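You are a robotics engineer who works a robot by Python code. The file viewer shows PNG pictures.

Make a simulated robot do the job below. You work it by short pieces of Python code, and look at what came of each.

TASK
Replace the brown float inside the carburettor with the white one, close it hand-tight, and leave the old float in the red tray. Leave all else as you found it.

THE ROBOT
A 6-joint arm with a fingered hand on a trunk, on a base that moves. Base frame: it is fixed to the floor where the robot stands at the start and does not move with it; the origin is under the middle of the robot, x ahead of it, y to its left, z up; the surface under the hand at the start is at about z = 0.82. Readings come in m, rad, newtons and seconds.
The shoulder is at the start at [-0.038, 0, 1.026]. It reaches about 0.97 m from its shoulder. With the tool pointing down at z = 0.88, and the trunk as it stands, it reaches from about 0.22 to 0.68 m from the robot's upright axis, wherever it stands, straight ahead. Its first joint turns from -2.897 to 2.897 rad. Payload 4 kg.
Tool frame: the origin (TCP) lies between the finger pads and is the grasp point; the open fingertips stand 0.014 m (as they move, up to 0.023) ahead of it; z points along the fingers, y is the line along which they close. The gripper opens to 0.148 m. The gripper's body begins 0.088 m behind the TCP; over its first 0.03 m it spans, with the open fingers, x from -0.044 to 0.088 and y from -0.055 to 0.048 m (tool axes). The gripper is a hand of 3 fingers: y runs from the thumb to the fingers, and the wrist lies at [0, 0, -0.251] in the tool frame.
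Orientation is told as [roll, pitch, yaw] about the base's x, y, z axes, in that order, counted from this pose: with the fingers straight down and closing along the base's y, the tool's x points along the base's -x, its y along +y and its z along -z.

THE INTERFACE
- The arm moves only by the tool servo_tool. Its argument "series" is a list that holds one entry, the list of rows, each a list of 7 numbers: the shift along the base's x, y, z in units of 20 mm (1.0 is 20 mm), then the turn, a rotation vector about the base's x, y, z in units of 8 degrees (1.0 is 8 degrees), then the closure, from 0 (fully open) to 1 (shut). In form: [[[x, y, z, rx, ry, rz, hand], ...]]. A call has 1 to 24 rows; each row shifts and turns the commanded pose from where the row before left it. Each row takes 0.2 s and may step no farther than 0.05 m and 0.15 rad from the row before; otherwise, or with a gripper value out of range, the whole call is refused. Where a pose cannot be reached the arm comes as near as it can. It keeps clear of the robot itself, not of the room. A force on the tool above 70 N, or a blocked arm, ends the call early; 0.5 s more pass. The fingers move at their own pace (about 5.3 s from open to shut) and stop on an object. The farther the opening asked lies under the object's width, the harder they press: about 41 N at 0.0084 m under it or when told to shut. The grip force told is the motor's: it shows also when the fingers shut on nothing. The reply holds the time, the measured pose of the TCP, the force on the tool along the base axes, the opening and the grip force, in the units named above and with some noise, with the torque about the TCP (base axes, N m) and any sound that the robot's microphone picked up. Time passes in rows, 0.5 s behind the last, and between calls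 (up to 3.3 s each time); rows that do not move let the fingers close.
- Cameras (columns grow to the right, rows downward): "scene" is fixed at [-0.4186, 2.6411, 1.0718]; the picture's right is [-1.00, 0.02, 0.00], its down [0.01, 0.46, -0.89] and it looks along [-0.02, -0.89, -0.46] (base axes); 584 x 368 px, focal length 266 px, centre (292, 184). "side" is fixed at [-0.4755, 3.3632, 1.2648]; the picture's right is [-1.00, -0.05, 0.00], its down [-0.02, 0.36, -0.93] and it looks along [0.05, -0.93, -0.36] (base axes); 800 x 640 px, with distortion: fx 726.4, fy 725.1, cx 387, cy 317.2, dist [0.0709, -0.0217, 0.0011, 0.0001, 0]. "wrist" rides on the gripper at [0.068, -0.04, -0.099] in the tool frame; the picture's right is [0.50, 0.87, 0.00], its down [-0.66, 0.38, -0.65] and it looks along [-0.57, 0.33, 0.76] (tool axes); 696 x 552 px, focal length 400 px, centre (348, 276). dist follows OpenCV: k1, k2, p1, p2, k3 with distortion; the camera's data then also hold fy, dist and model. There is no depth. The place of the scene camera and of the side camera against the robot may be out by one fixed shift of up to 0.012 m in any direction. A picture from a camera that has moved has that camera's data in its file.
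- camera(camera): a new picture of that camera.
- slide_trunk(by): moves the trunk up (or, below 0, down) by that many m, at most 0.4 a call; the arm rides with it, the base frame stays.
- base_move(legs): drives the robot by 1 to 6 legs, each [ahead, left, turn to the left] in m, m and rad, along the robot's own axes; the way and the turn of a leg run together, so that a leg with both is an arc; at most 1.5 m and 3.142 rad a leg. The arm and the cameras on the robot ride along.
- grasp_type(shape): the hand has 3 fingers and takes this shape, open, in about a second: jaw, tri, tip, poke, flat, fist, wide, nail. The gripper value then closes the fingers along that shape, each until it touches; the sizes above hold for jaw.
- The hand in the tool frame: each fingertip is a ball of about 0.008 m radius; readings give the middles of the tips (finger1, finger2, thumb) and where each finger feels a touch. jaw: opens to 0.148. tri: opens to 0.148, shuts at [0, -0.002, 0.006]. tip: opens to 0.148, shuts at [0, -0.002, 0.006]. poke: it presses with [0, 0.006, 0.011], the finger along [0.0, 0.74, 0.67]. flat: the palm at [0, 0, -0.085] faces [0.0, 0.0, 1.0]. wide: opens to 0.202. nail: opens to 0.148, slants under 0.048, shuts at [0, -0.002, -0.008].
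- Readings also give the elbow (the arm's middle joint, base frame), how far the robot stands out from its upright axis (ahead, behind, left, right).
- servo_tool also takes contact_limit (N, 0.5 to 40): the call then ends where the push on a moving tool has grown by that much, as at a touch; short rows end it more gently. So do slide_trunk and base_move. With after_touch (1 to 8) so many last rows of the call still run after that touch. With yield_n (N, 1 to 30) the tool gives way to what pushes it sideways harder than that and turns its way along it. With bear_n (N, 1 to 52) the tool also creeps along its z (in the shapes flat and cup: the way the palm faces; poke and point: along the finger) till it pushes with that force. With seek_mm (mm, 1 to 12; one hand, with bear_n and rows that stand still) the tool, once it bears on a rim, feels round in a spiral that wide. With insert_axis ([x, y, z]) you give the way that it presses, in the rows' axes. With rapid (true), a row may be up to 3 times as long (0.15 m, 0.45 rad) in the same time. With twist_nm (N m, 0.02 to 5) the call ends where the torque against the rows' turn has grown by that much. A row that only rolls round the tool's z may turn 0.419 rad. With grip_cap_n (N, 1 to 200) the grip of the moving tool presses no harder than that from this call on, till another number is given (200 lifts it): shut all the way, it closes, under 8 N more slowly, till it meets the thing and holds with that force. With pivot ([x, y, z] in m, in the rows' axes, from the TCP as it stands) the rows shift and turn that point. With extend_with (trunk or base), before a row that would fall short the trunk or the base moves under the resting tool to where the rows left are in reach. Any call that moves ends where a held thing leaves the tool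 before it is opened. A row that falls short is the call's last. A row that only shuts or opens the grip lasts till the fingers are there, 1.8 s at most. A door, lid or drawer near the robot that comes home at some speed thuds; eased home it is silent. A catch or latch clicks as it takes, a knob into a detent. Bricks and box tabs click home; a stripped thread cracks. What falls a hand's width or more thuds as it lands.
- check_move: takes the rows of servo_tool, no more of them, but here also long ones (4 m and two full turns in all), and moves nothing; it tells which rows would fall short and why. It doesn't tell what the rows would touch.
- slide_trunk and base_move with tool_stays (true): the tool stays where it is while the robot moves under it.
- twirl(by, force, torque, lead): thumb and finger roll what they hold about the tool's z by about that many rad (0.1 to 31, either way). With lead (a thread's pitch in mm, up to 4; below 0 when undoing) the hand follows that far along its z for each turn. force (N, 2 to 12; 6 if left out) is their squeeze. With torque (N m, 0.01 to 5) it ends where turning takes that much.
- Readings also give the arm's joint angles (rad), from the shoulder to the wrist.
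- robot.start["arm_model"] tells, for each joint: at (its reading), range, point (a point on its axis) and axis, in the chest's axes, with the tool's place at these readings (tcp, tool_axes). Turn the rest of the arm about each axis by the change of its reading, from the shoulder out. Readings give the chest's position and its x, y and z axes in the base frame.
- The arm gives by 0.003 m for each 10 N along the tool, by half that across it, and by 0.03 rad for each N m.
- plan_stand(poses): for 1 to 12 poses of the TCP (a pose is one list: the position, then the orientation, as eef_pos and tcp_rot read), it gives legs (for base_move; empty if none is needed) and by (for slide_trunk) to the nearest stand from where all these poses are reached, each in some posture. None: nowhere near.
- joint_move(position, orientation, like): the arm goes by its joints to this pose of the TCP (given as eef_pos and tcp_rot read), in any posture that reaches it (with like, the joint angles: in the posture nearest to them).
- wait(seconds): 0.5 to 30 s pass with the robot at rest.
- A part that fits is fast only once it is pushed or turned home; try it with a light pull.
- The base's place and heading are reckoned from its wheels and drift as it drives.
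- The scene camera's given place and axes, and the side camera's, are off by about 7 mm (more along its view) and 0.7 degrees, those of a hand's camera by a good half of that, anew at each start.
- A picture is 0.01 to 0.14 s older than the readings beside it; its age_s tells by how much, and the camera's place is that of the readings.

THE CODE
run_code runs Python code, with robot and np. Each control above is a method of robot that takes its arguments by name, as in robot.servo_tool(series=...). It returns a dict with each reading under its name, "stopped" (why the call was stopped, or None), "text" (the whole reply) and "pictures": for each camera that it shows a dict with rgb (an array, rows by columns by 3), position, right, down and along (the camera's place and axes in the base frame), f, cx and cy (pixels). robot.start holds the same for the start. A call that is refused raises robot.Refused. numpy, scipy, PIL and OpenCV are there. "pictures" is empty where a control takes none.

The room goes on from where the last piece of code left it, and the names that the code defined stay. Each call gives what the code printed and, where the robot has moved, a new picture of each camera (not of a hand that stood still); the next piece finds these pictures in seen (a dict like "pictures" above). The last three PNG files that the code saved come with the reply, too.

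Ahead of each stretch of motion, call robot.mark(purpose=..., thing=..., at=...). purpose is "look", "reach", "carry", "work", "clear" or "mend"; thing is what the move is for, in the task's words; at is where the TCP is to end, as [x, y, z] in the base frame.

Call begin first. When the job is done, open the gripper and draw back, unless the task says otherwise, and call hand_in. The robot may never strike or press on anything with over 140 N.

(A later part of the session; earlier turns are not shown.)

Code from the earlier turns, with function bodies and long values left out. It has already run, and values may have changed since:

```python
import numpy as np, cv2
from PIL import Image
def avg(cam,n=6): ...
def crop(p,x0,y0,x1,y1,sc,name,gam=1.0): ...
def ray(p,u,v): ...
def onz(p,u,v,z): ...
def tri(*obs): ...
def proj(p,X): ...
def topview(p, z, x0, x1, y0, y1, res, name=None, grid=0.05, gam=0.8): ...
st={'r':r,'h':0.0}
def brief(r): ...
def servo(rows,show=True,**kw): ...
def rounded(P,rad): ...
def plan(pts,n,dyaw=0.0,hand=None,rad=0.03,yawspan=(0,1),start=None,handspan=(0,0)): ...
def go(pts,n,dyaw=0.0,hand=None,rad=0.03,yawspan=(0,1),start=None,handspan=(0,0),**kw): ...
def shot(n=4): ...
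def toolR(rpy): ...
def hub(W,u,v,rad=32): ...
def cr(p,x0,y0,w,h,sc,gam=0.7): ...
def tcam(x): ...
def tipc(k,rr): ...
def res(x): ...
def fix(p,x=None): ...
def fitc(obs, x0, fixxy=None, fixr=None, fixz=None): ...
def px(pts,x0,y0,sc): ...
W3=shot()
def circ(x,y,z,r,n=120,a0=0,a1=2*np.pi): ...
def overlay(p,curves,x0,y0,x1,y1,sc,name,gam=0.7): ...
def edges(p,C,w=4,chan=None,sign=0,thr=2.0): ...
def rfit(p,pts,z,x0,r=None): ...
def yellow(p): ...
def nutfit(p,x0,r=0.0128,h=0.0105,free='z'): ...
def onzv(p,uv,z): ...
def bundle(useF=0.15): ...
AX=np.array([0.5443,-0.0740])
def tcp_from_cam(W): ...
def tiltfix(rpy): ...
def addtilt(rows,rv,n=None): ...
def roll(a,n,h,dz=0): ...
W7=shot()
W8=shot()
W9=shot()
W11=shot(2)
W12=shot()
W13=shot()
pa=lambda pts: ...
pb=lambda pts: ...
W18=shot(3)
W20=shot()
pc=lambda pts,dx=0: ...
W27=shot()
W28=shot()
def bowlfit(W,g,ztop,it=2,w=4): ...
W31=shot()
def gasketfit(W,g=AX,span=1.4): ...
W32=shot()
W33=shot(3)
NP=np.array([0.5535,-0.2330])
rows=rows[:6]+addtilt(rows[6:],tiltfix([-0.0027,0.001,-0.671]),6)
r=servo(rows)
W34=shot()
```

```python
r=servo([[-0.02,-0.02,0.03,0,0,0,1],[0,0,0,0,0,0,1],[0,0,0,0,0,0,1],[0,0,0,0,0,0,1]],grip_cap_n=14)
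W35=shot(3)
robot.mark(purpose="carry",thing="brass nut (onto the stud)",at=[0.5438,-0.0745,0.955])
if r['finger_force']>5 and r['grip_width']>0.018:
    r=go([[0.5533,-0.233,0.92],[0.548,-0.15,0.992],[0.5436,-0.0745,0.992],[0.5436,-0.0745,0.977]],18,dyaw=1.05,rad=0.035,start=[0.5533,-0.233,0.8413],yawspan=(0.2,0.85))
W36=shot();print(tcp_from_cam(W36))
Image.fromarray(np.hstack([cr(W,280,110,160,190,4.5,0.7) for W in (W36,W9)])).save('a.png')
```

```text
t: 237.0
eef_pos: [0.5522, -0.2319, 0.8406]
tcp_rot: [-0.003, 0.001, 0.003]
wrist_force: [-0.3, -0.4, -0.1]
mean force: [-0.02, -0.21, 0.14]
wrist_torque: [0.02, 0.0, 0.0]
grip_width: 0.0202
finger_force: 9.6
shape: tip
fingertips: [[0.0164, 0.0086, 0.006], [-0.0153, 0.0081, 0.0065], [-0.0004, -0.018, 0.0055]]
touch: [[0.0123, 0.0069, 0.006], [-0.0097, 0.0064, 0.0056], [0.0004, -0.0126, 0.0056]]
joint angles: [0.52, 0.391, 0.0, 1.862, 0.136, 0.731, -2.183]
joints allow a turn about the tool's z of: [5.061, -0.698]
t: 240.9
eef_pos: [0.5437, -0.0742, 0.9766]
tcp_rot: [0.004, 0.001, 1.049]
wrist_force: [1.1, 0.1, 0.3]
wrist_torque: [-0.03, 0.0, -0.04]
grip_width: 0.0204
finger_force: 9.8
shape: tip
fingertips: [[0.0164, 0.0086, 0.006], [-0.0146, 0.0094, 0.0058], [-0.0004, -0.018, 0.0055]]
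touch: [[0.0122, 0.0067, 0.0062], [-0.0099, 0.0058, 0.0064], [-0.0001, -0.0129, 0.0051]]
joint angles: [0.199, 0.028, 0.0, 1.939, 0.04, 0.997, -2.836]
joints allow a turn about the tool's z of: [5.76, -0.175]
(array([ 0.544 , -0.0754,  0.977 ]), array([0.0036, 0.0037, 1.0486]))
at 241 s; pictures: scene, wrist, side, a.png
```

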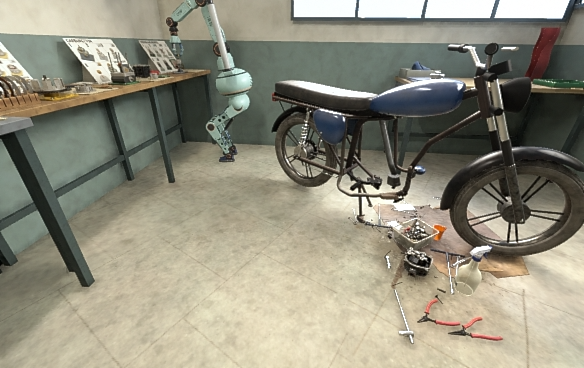

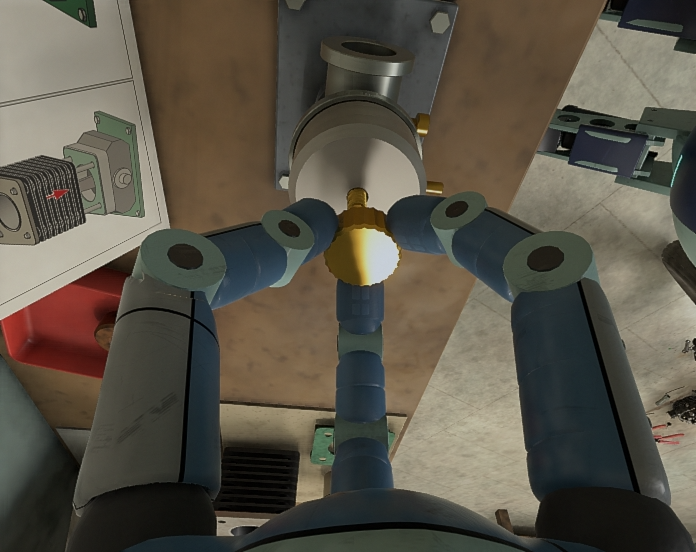

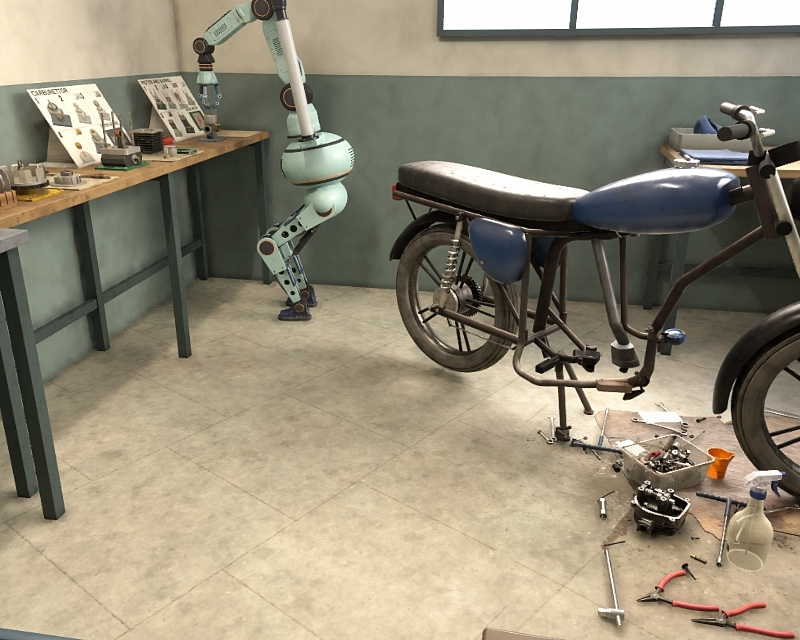

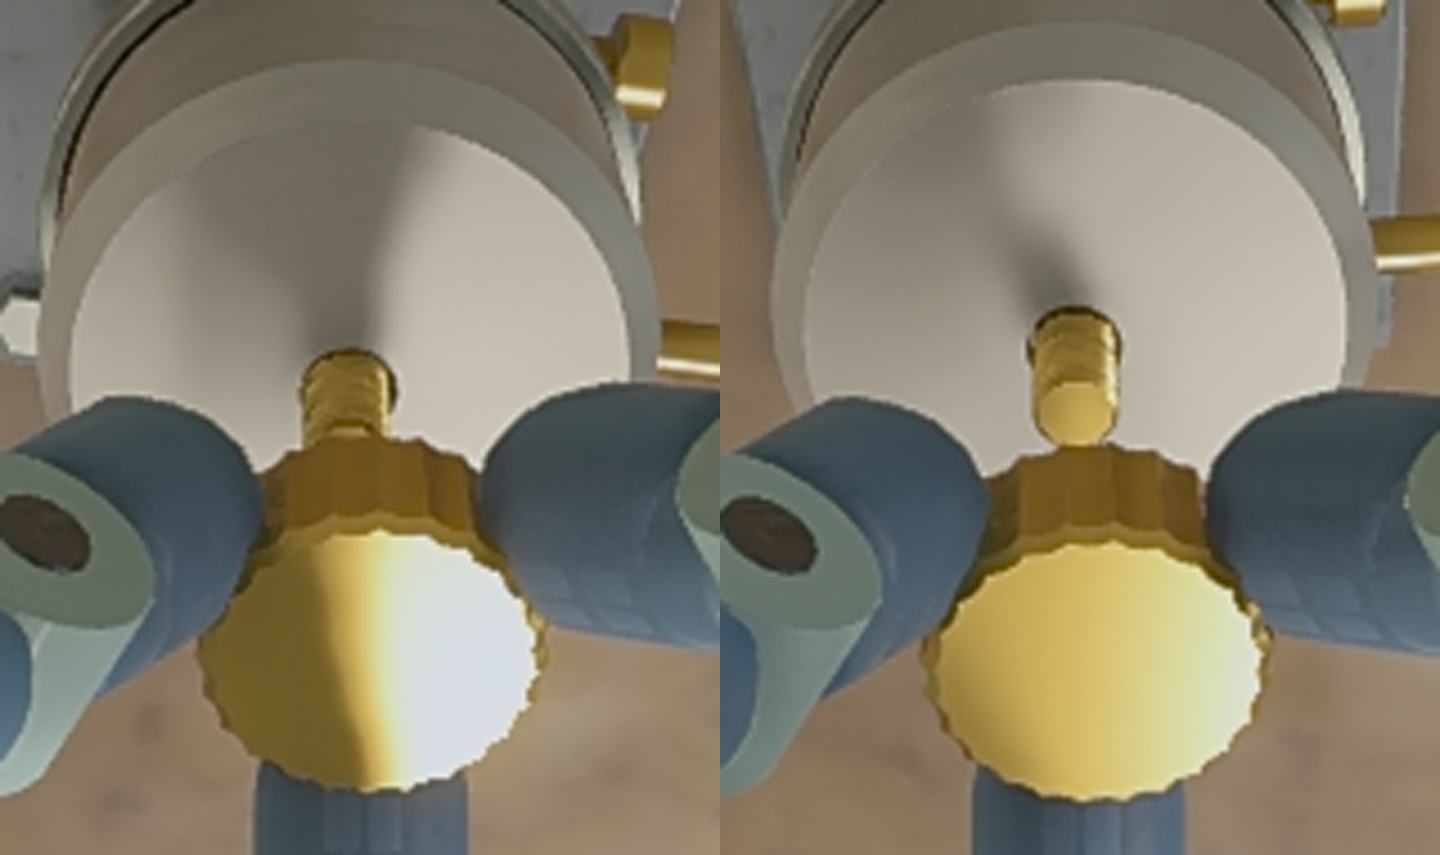

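```python
pd=lambda pts,dx=0:px([(u-dx,v) for u,v in pts],280,110,4.5)
for W,dx,top,dz in ((W36,0,[(207,660),(537,652),(375,532),(372,792),(250,572),(495,570),(252,748),(492,745)],-0.0015),(W9,720,[(935,668),(1262,660),(1098,543),(1098,801),(978,582),(1220,580),(980,757),(1218,753)],-0.001)):
    A=fix(W);t=tcp_from_cam(W)[0]
    c=fitc([(A,pd(top,dx))],[*AX,t[2],0.012],fixz=t[2]+dz)
    g=AX.copy()
    for i in range(2):
        d=A['position'][:2]-g;a=np.arctan2(d[1],d[0])
        e=edges(A,circ(*g,0.9326,0.026,60,a-1.5,a+1.5),3.5);cb=rfit(A,e,0.9326,[*g,0.026],r=0.026);g=cb[0][:2]
    print('tcp',t,'nut',c,'bowl',cb)
print('stud W36',onz(fix(W36),*pd([(347,456)])[0],0.9448),'stud W9',onz(fix(W9),*pd([(1076,413)],720)[0],0.9448))
```

```text
tcp [ 0.544  -0.0754  0.977 ] nut (array([ 0.5432, -0.0759,  0.9755,  0.0124]), 0.147) bowl (array([ 0.544 , -0.0749,  0.026 ]), 0.09, 57)
tcp [ 0.5434 -0.0745  0.984 ] nut (array([ 0.5422, -0.0742,  0.983 ,  0.0123]), 0.171) bowl (array([ 0.5432, -0.0745,  0.026 ]), 0.07, 58)
stud W36 [ 0.5445 -0.0755  0.9448] stud W9 [ 0.5432 -0.0746  0.9448]
at 241 s; pictures: none, as the robot has not moved
```

```python
rows=addtilt([[0.0006/0.02,0.0003/0.02,-0.225,0,0,0,1] for i in range(2)],np.array([-0.003,-0.002,0]))+[[0,0,-0.075,0,0,0,1]]*12
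r=servo(rows,contact_limit=2.5)
W37=shot();print(tcp_from_cam(W37))
Image.fromarray(np.hstack([cr(W,280,110,160,190,4.5,0.7) for W in (W37,W8)])).save('a.png')
```

```text
t: 243.9
eef_pos: [0.5443, -0.0735, 0.9549]
tcp_rot: [0.002, 0.001, 1.049]
wrist_force: [-0.3, 0.1, 0.0]
wrist_torque: [-0.01, 0.0, -0.02]
grip_width: 0.0204
finger_force: 9.7
shape: tip
fingertips: [[0.0164, 0.0086, 0.006], [-0.0154, 0.0085, 0.0069], [-0.0004, -0.018, 0.0055]]
touch: [[0.0109, 0.006, 0.0061], [-0.0106, 0.0055, 0.006], [0.0003, -0.0135, 0.0059]]
joint angles: [0.194, 0.058, 0.0, 1.967, 0.042, 0.935, -2.834]
joints allow a turn about the tool's z of: [5.76, -0.175]
stopped in row 13: the force on the tool changed by as much as was asked; the commanded pose now lies on the row's line, as far along as the tool got
(array([ 0.5456, -0.0748,  0.9537]), array([0.0033, 0.003 , 1.0479]))
at 244 s; pictures: scene, wrist, side, a.png
```

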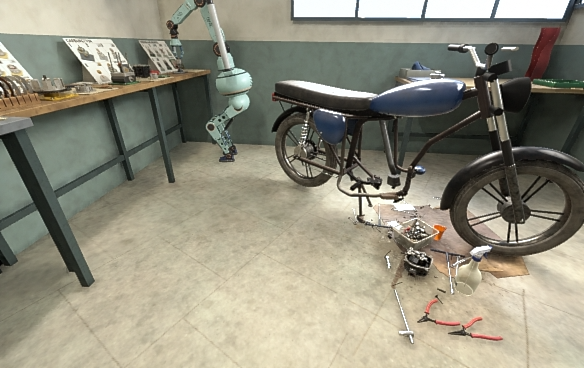

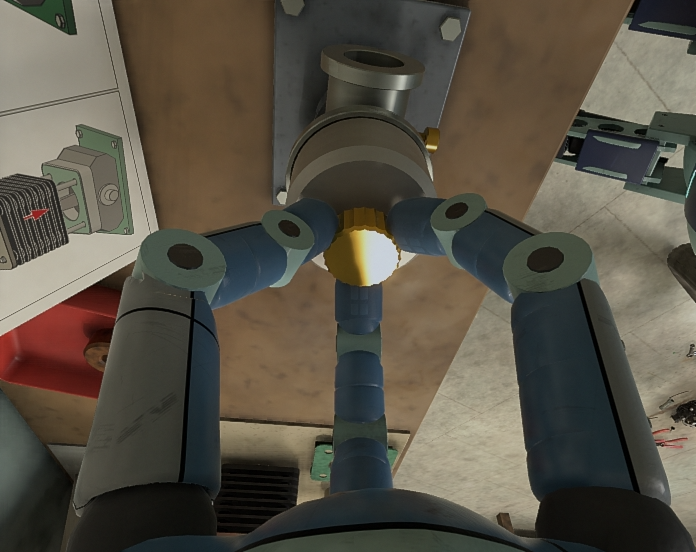

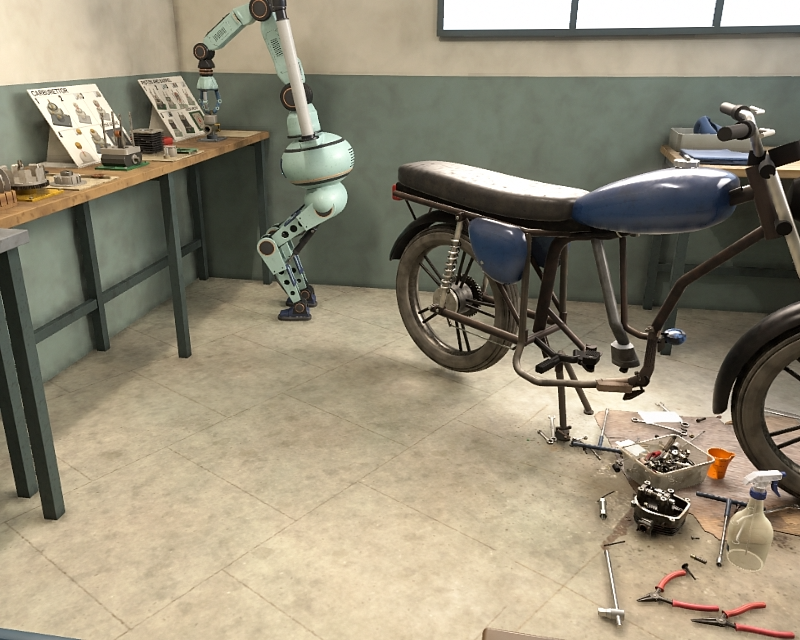

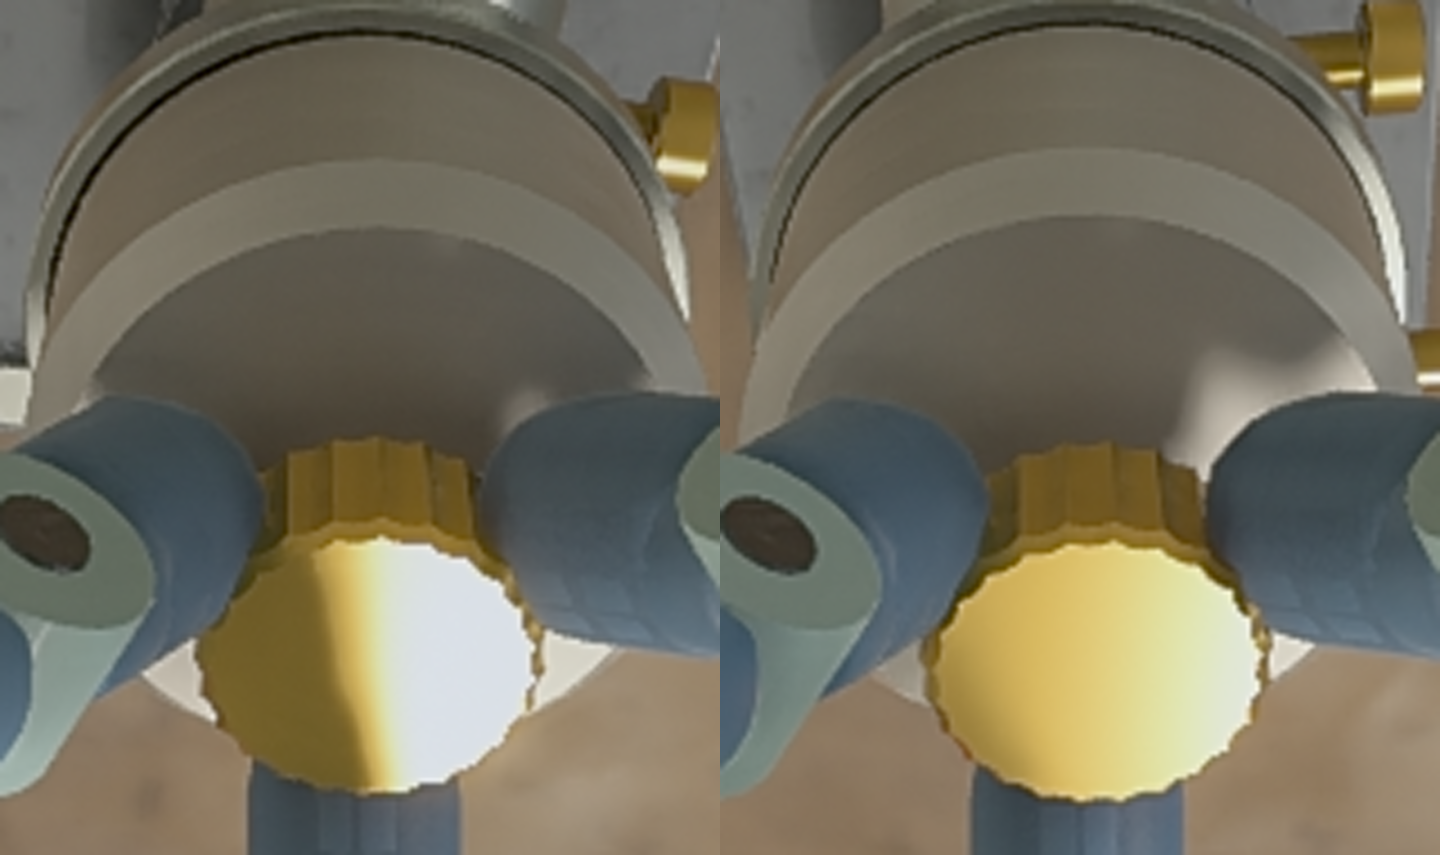

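```python
robot.mark(purpose="work",thing="brass nut (screw on hand-tight)",at=[0.5445,-0.0742,0.950])
r=servo(roll(-5.6,17,1)+[[0,0,0,0,0,0,1]]*2,bear_n=3,twist_nm=0.2)
W38=shot();print(tcp_from_cam(W38))
Image.fromarray(np.hstack([cr(W,280,110,160,190,4.5,0.7) for W in (W38,W7)])).save('a.png')
```

```text
t: 248.2
eef_pos: [0.545, -0.0746, 0.9518]
tcp_rot: [0.002, 0.001, 1.734]
wrist_force: [-2.5, 0.4, 3.0]
mean force: [-2.4, -0.02, 3.0]
wrist_torque: [0.0, -0.01, 0.02]
grip_width: 0.0206
finger_force: 13.9
shape: tip
fingertips: [[0.0164, 0.0086, 0.006], [-0.0154, 0.0085, 0.0069], [-0.0005, -0.0173, 0.0053]]
touch: [[0.0113, 0.0059, 0.0066], [-0.0109, 0.0052, 0.0059], [-0.0011, -0.0121, 0.0057]]
joint angles: [0.195, 0.059, 0.0, 1.97, 0.044, 0.929, 2.763]
joints allow a turn about the tool's z of: [0.175, -5.76]
(array([ 0.5447, -0.0746,  0.9531]), array([0.0023, 0.0005, 1.7354]))
at 248 s; pictures: scene, wrist, side, a.png
```

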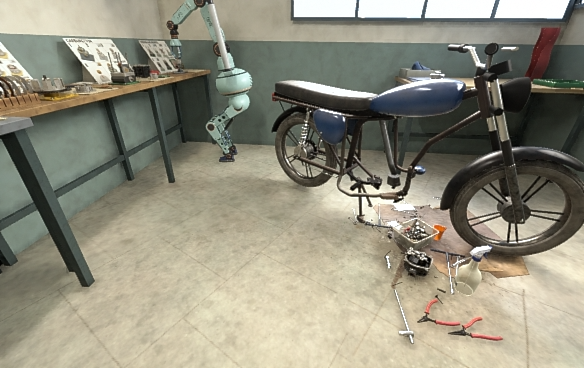

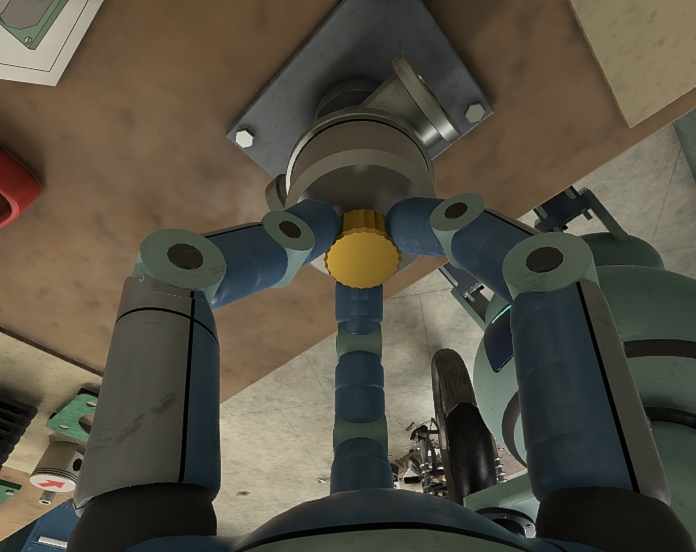

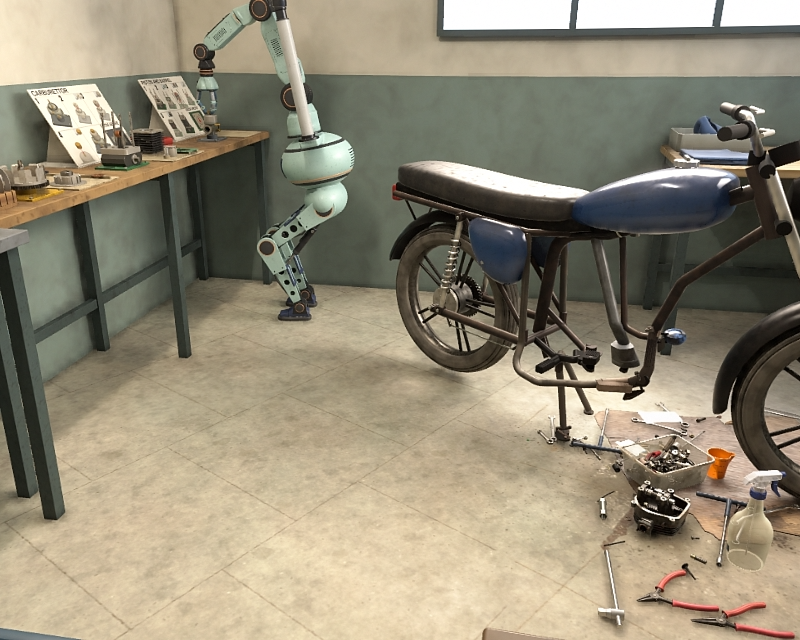

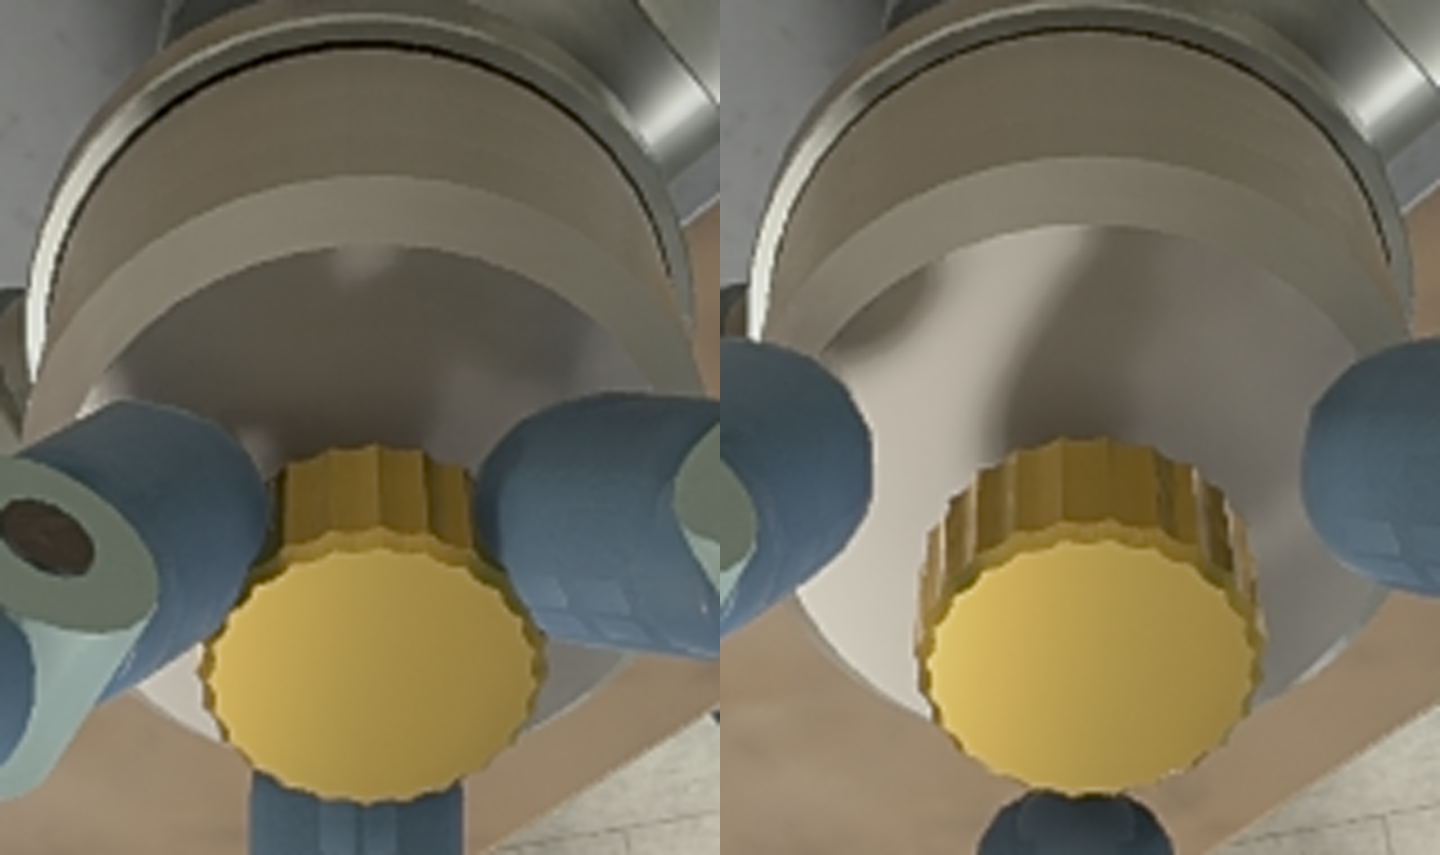

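```python
def stroke(dx=0,dy=0,up=0.0005,tw=0.15,cap=14,ang=5.6):
    back=[[0,0,0,0,0,0,0.76]]
    if dx or dy: back+=[[dx/0.02,dy/0.02,0,0,0,np.degrees(0.1)/8,0.76]]+roll(ang-0.1,15,0.76,dz=up)
    else: back+=roll(ang,15,0.76,dz=up)
    r=servo(back+[[0,0,0,0,0,0,1]]*3,grip_cap_n=cap,show=False)
    print('grip',r['eef_pos'],r['grip_width'],r['finger_force'],r.get('mean force'),r['stopped'])
    if r['stopped'] or r['finger_force']<4: return r
    r=servo(roll(-ang,18,1,dz=-0.0009*ang/5.6)+[[0,0,0,0,0,0,1]]*2,twist_nm=tw)
    return r
r=stroke(dx=-0.0006,up=0.001)
W39=shot();print(tcp_from_cam(W39))
Image.fromarray(np.hstack([cr(W,280,110,160,190,4.5,0.7) for W in (W39,W38)])).save('a.png')
```

```text
grip [0.5448, -0.0744, 0.9518] 0.0212 10.1 [0.08, 0.08, -0.11] None
t: 258.7
eef_pos: [0.543, -0.0736, 0.951]
tcp_rot: [0.0, 0.006, 1.737]
wrist_force: [-0.6, 0.7, -0.3]
mean force: [-1.62, 0.27, -0.18]
wrist_torque: [-0.03, 0.02, 0.03]
grip_width: 0.0206
finger_force: 13.7
shape: tip
fingertips: [[0.0163, 0.008, 0.0064], [-0.0145, 0.0093, 0.006], [-0.0005, -0.0179, 0.0056]]
touch: [[0.0113, 0.0054, 0.0058], [-0.0099, 0.0059, 0.0064], [0.0008, -0.0131, 0.0062]]
joint angles: [0.192, 0.058, 0.0, 1.979, 0.038, 0.92, 2.766]
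joints allow a turn about the tool's z of: [0.175, -5.76]
(array([ 0.5436, -0.0732,  0.9519]), array([0.0012, 0.0045, 1.7362]))
at 259 s; pictures: scene, wrist, side, a.png
```

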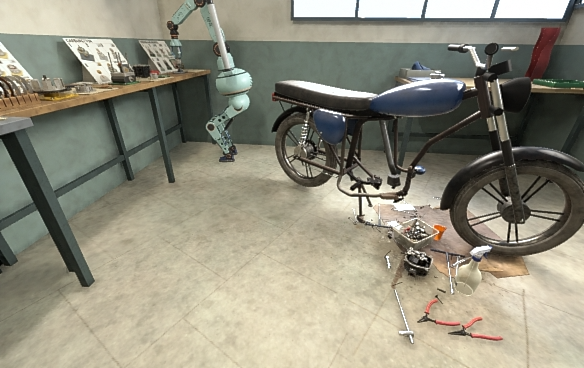

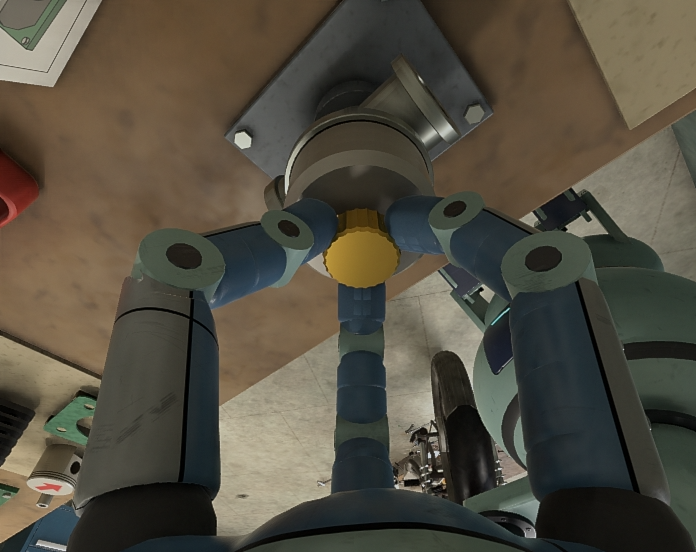

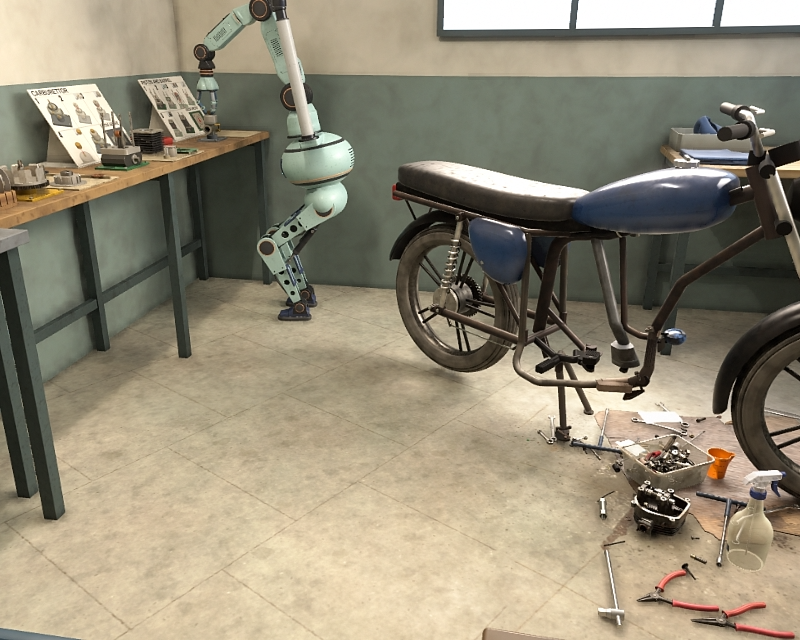

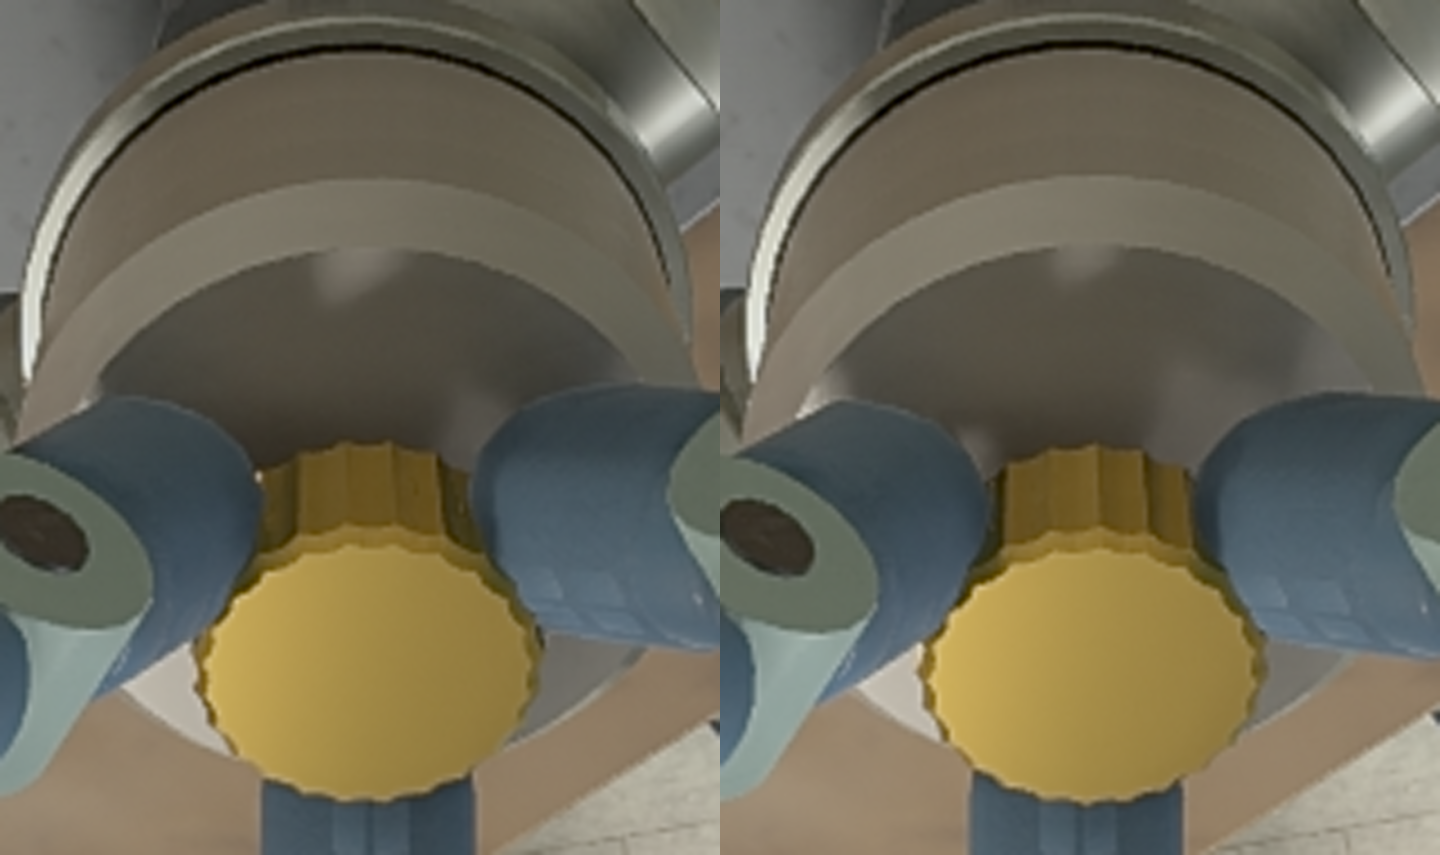

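```python
WS=[]
for i in range(4):
    r=stroke(up=0.0006,tw=0.13)
    WS.append(shot(3))
    if r['stopped'] or abs(r['wrist_torque'][2])>0.09: break
Image.fromarray(np.hstack([cr(W,280,110,160,190,3,0.7) for W in WS])).save('a.png')
```

```text
grip [0.5443, -0.074, 0.9523] 0.0219 9.9 [-0.18, 0.07, 0.24] None
t: 268.6
eef_pos: [0.5444, -0.076, 0.9495]
tcp_rot: [-0.002, 0.003, 1.739]
wrist_force: [0.0, 0.0, -0.3]
mean force: [-0.22, 0.22, 0.21]
wrist_torque: [-0.03, 0.03, -0.02]
grip_width: 0.0209
finger_force: 14.3
shape: tip
fingertips: [[0.0155, 0.0088, 0.0057], [-0.0154, 0.009, 0.006], [-0.0005, -0.0176, 0.0052]]
touch: [[0.0102, 0.0058, 0.0052], [-0.0103, 0.0064, 0.0061], [-0.0015, -0.0124, 0.0042]]
joint angles: [0.197, 0.059, 0.0, 1.979, 0.045, 0.916, 2.756]
joints allow a turn about the tool's z of: [0.175, -5.76]
grip [0.5453, -0.0734, 0.9498] 0.0206 14.3 [-0.07, -1.22, -0.05] None
t: 279.0
eef_pos: [0.5442, -0.0748, 0.9495]
tcp_rot: [-0.006, 0.002, 1.738]
wrist_force: [0.2, -1.8, 1.2]
mean force: [-0.24, -0.86, 0.21]
wrist_torque: [-0.08, 0.01, 0.06]
grip_width: 0.0209
finger_force: 13.9
shape: tip
fingertips: [[0.0152, 0.0085, 0.006], [-0.0159, 0.0079, 0.005], [0.0, -0.0175, 0.0067]]
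touch: [[0.0113, 0.0064, 0.0078], [-0.0115, 0.006, 0.0047], [0.0004, -0.0136, 0.0055]]
joint angles: [0.197, 0.059, 0.0, 1.984, 0.047, 0.909, 2.754]
joints allow a turn about the tool's z of: [0.175, -5.76]
grip [0.5455, -0.075, 0.9489] 0.0235 14.2 [0.47, -3.96, 1.1] None
t: 288.3
eef_pos: [0.5479, -0.0741, 0.9488]
tcp_rot: [-0.008, 0.005, 2.908]
wrist_force: [4.6, -1.3, 0.8]
wrist_torque: [0.01, 0.03, 0.27]
grip_width: 0.0235
finger_force: 14.4
shape: tip
fingertips: [[0.015, 0.0053, 0.0047], [-0.014, 0.0148, 0.0044], [-0.0001, -0.016, 0.0047]]
touch: [[0.0085, 0.0048, 0.0038], [-0.0123, 0.011, 0.0038], [0.0002, -0.0107, 0.0049]]
joint angles: [0.197, 0.066, 0.0, 1.976, 0.058, 0.909, 1.574]
joints allow a turn about the tool's z of: [1.396, -4.538]
stopped in row 15: the torque grew by the amount asked; the commanded pose is now the measured one
at 288 s; pictures: scene, wrist, side, a.png
```

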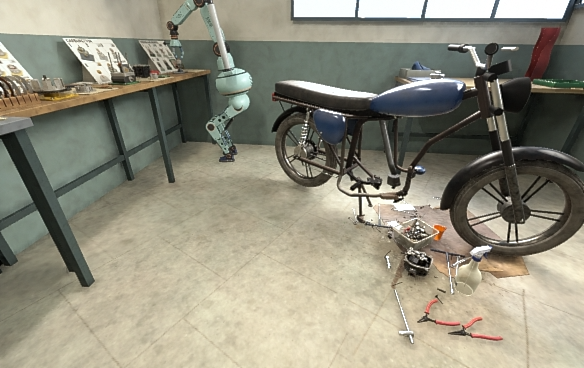

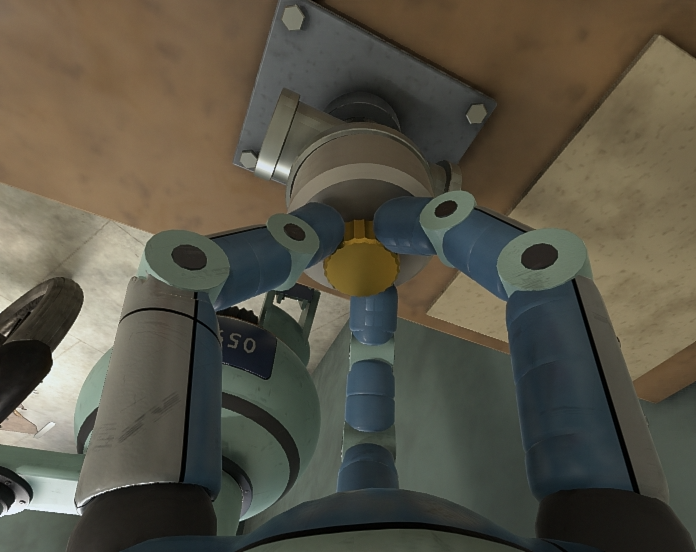

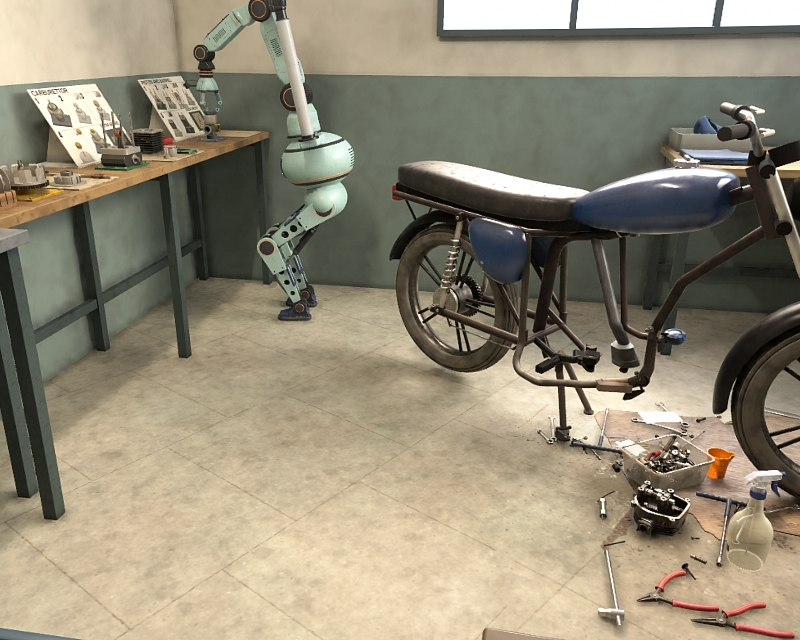

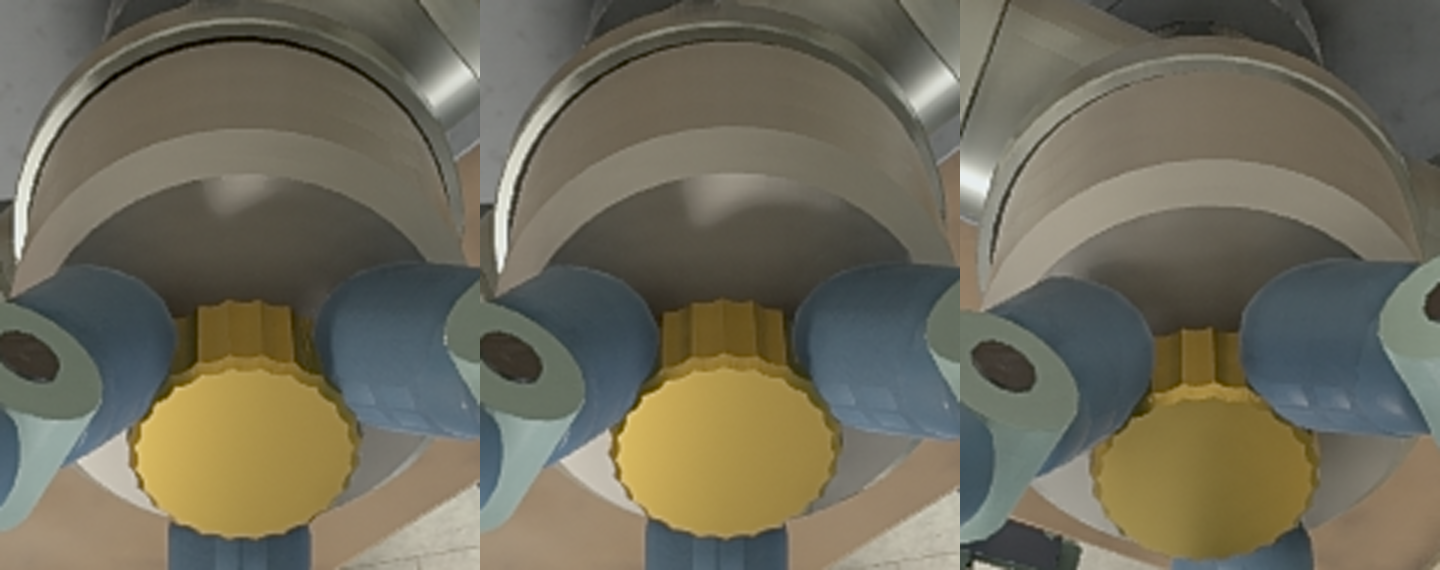

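```python
W40=WS[-1];t,rp=tcp_from_cam(W40);p0=(t+np.array(r['eef_pos']))/2;rp=(rp+np.array(r['tcp_rot']))/2;print(p0,rp)
st['h']=0.76
rows=[[0,0,0,0,0,0,0.76]]+addtilt(plan([[0.5443,-0.0743,0.9502]],5,dyaw=0.6,start=p0),tiltfix(rp))
r=servo(rows)
W41=shot();print(tcp_from_cam(W41))
Image.fromarray(np.hstack([cr(W,280,110,160,190,4.5,0.7) for W in (W41,W3)])).save('a.png')
```

```text
[ 0.5472 -0.0735  0.9487] [-0.0076  0.0045  2.9088]
t: 291.3
eef_pos: [0.5437, -0.0736, 0.949]
tcp_rot: [-0.001, -0.001, -2.769]
wrist_force: [-0.1, -0.4, -1.5]
wrist_torque: [0.0, 0.01, 0.03]
grip_width: 0.0343
finger_force: 0.0
shape: tip
fingertips: [[0.0219, 0.0125, 0.0058], [-0.0218, 0.0138, 0.0064], [-0.0001, -0.0251, 0.0058]]
joint angles: [0.197, 0.061, 0.0, 1.979, 0.049, 0.92, 0.979]
joints allow a turn about the tool's z of: [1.92, -3.84]
(array([ 0.5428, -0.0748,  0.9494]), array([-0.0009, -0.0007, -2.7713]))
at 291 s; pictures: scene, wrist, side, a.png
```

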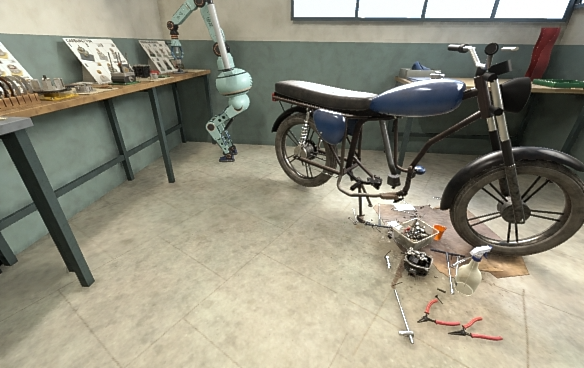

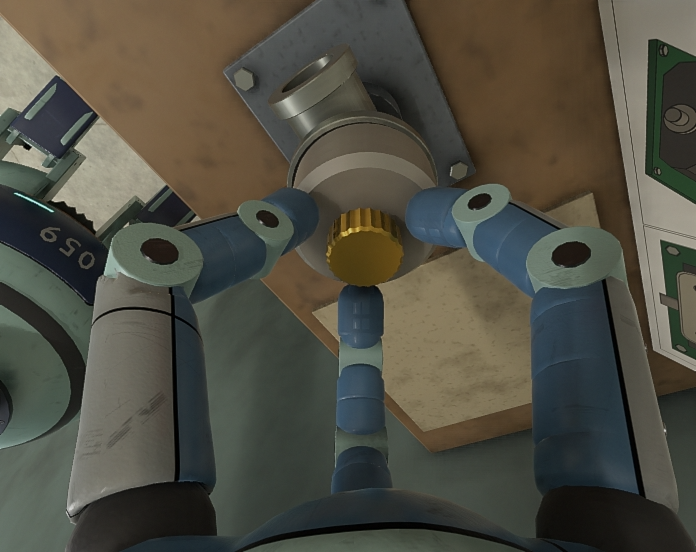

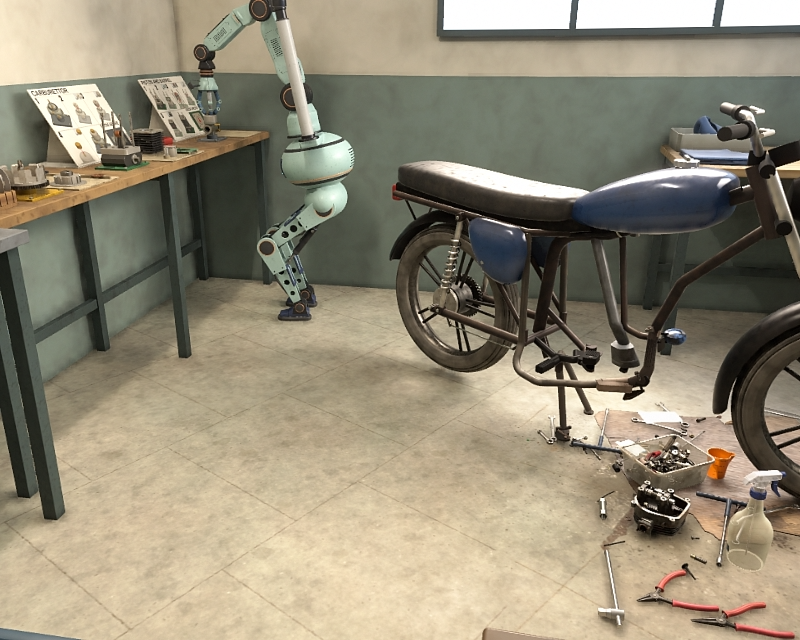

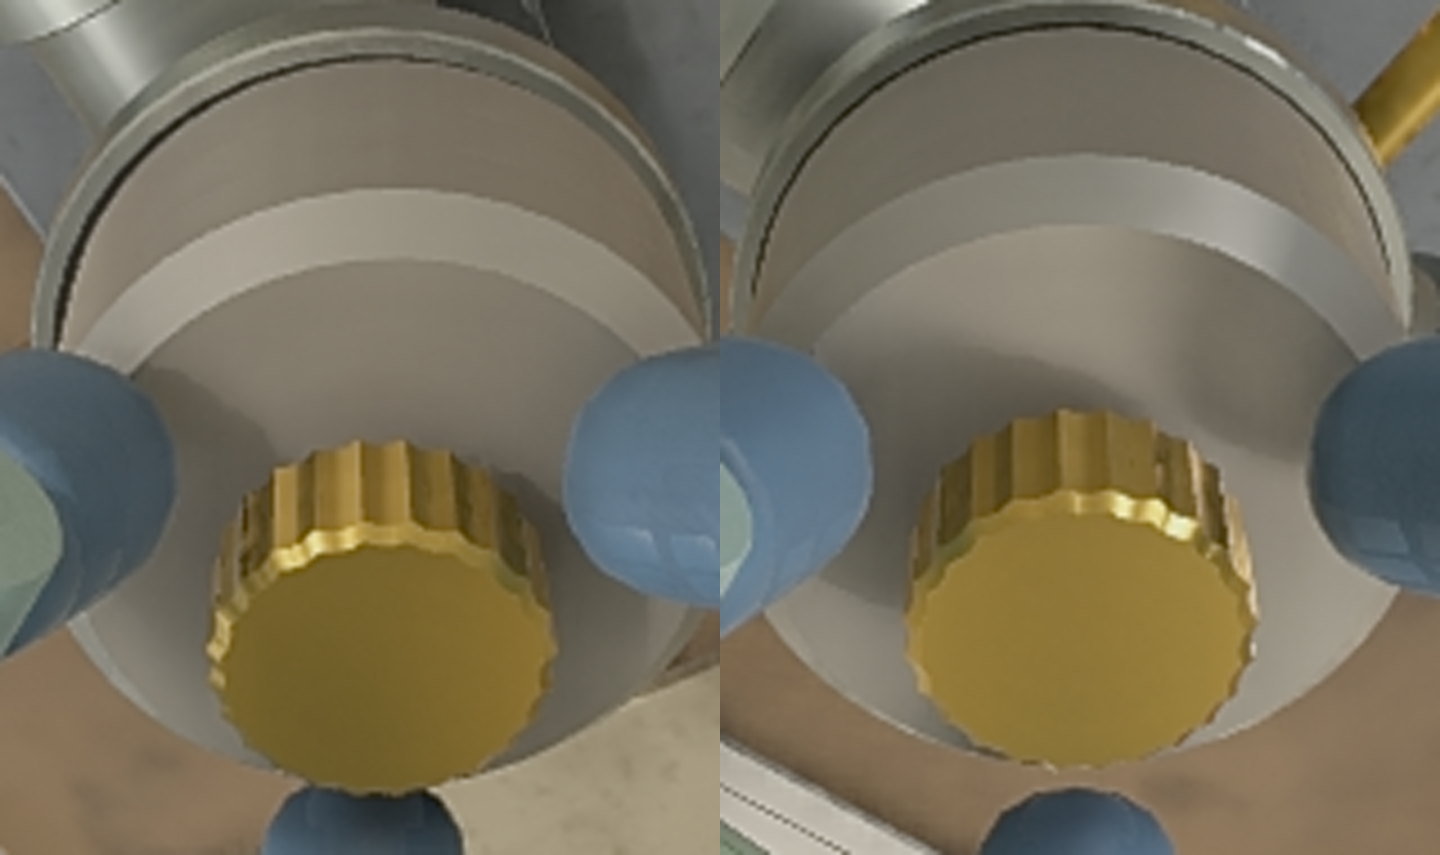

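```python
r=servo([[0.02,-0.02,0.04,0,0,0,1]]+[[0,0,0,0,0,0,1]]*4,grip_cap_n=28)
W42=shot(3)
if r['finger_force']>8:
    r=servo([[0,0,0,0,0,np.degrees(-0.05)/8,1]]*18+[[0,0,0,0,0,0,1]]*2,twist_nm=0.38)
W43=shot(3)
Image.fromarray(np.hstack([cr(W,280,110,160,190,4.5,0.7) for W in (W42,W43)])).save('a.png')
```

```text
t: 293.6
eef_pos: [0.5434, -0.074, 0.9491]
tcp_rot: [-0.005, 0.0, -2.776]
wrist_force: [1.2, 0.7, 0.0]
mean force: [0.44, 0.84, 0.17]
wrist_torque: [0.01, 0.0, -0.05]
grip_width: 0.02
finger_force: 28.1
shape: tip
fingertips: [[0.0149, 0.0089, 0.0058], [-0.0149, 0.0079, 0.0048], [0.0004, -0.0172, 0.0047]]
touch: [[0.0122, 0.0072, 0.0056], [-0.0108, 0.006, 0.0051], [-0.0009, -0.0125, 0.0051]]
joint angles: [0.199, 0.059, 0.0, 1.979, 0.051, 0.92, 0.979]
joints allow a turn about the tool's z of: [1.92, -3.84]
t: 298.2
eef_pos: [0.5437, -0.0745, 0.9496]
tcp_rot: [-0.003, 0.002, 2.939]
wrist_force: [-0.3, -0.6, 0.3]
wrist_torque: [-0.01, -0.03, 0.41]
grip_width: 0.0203
finger_force: 27.6
shape: tip
fingertips: [[0.0155, 0.0077, 0.0059], [-0.0142, 0.0091, 0.0046], [0.0004, -0.0172, 0.0047]]
touch: [[0.0116, 0.0061, 0.0065], [-0.0097, 0.0065, 0.0049], [0.0006, -0.0119, 0.0047]]
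joint angles: [0.199, 0.058, 0.0, 1.983, 0.052, 0.916, 1.548]
joints allow a turn about the tool's z of: [1.396, -4.538]
stopped in row 13: the torque grew by the amount asked; the commanded pose is now the measured one
at 298 s; pictures: scene, wrist, side, a.png
```

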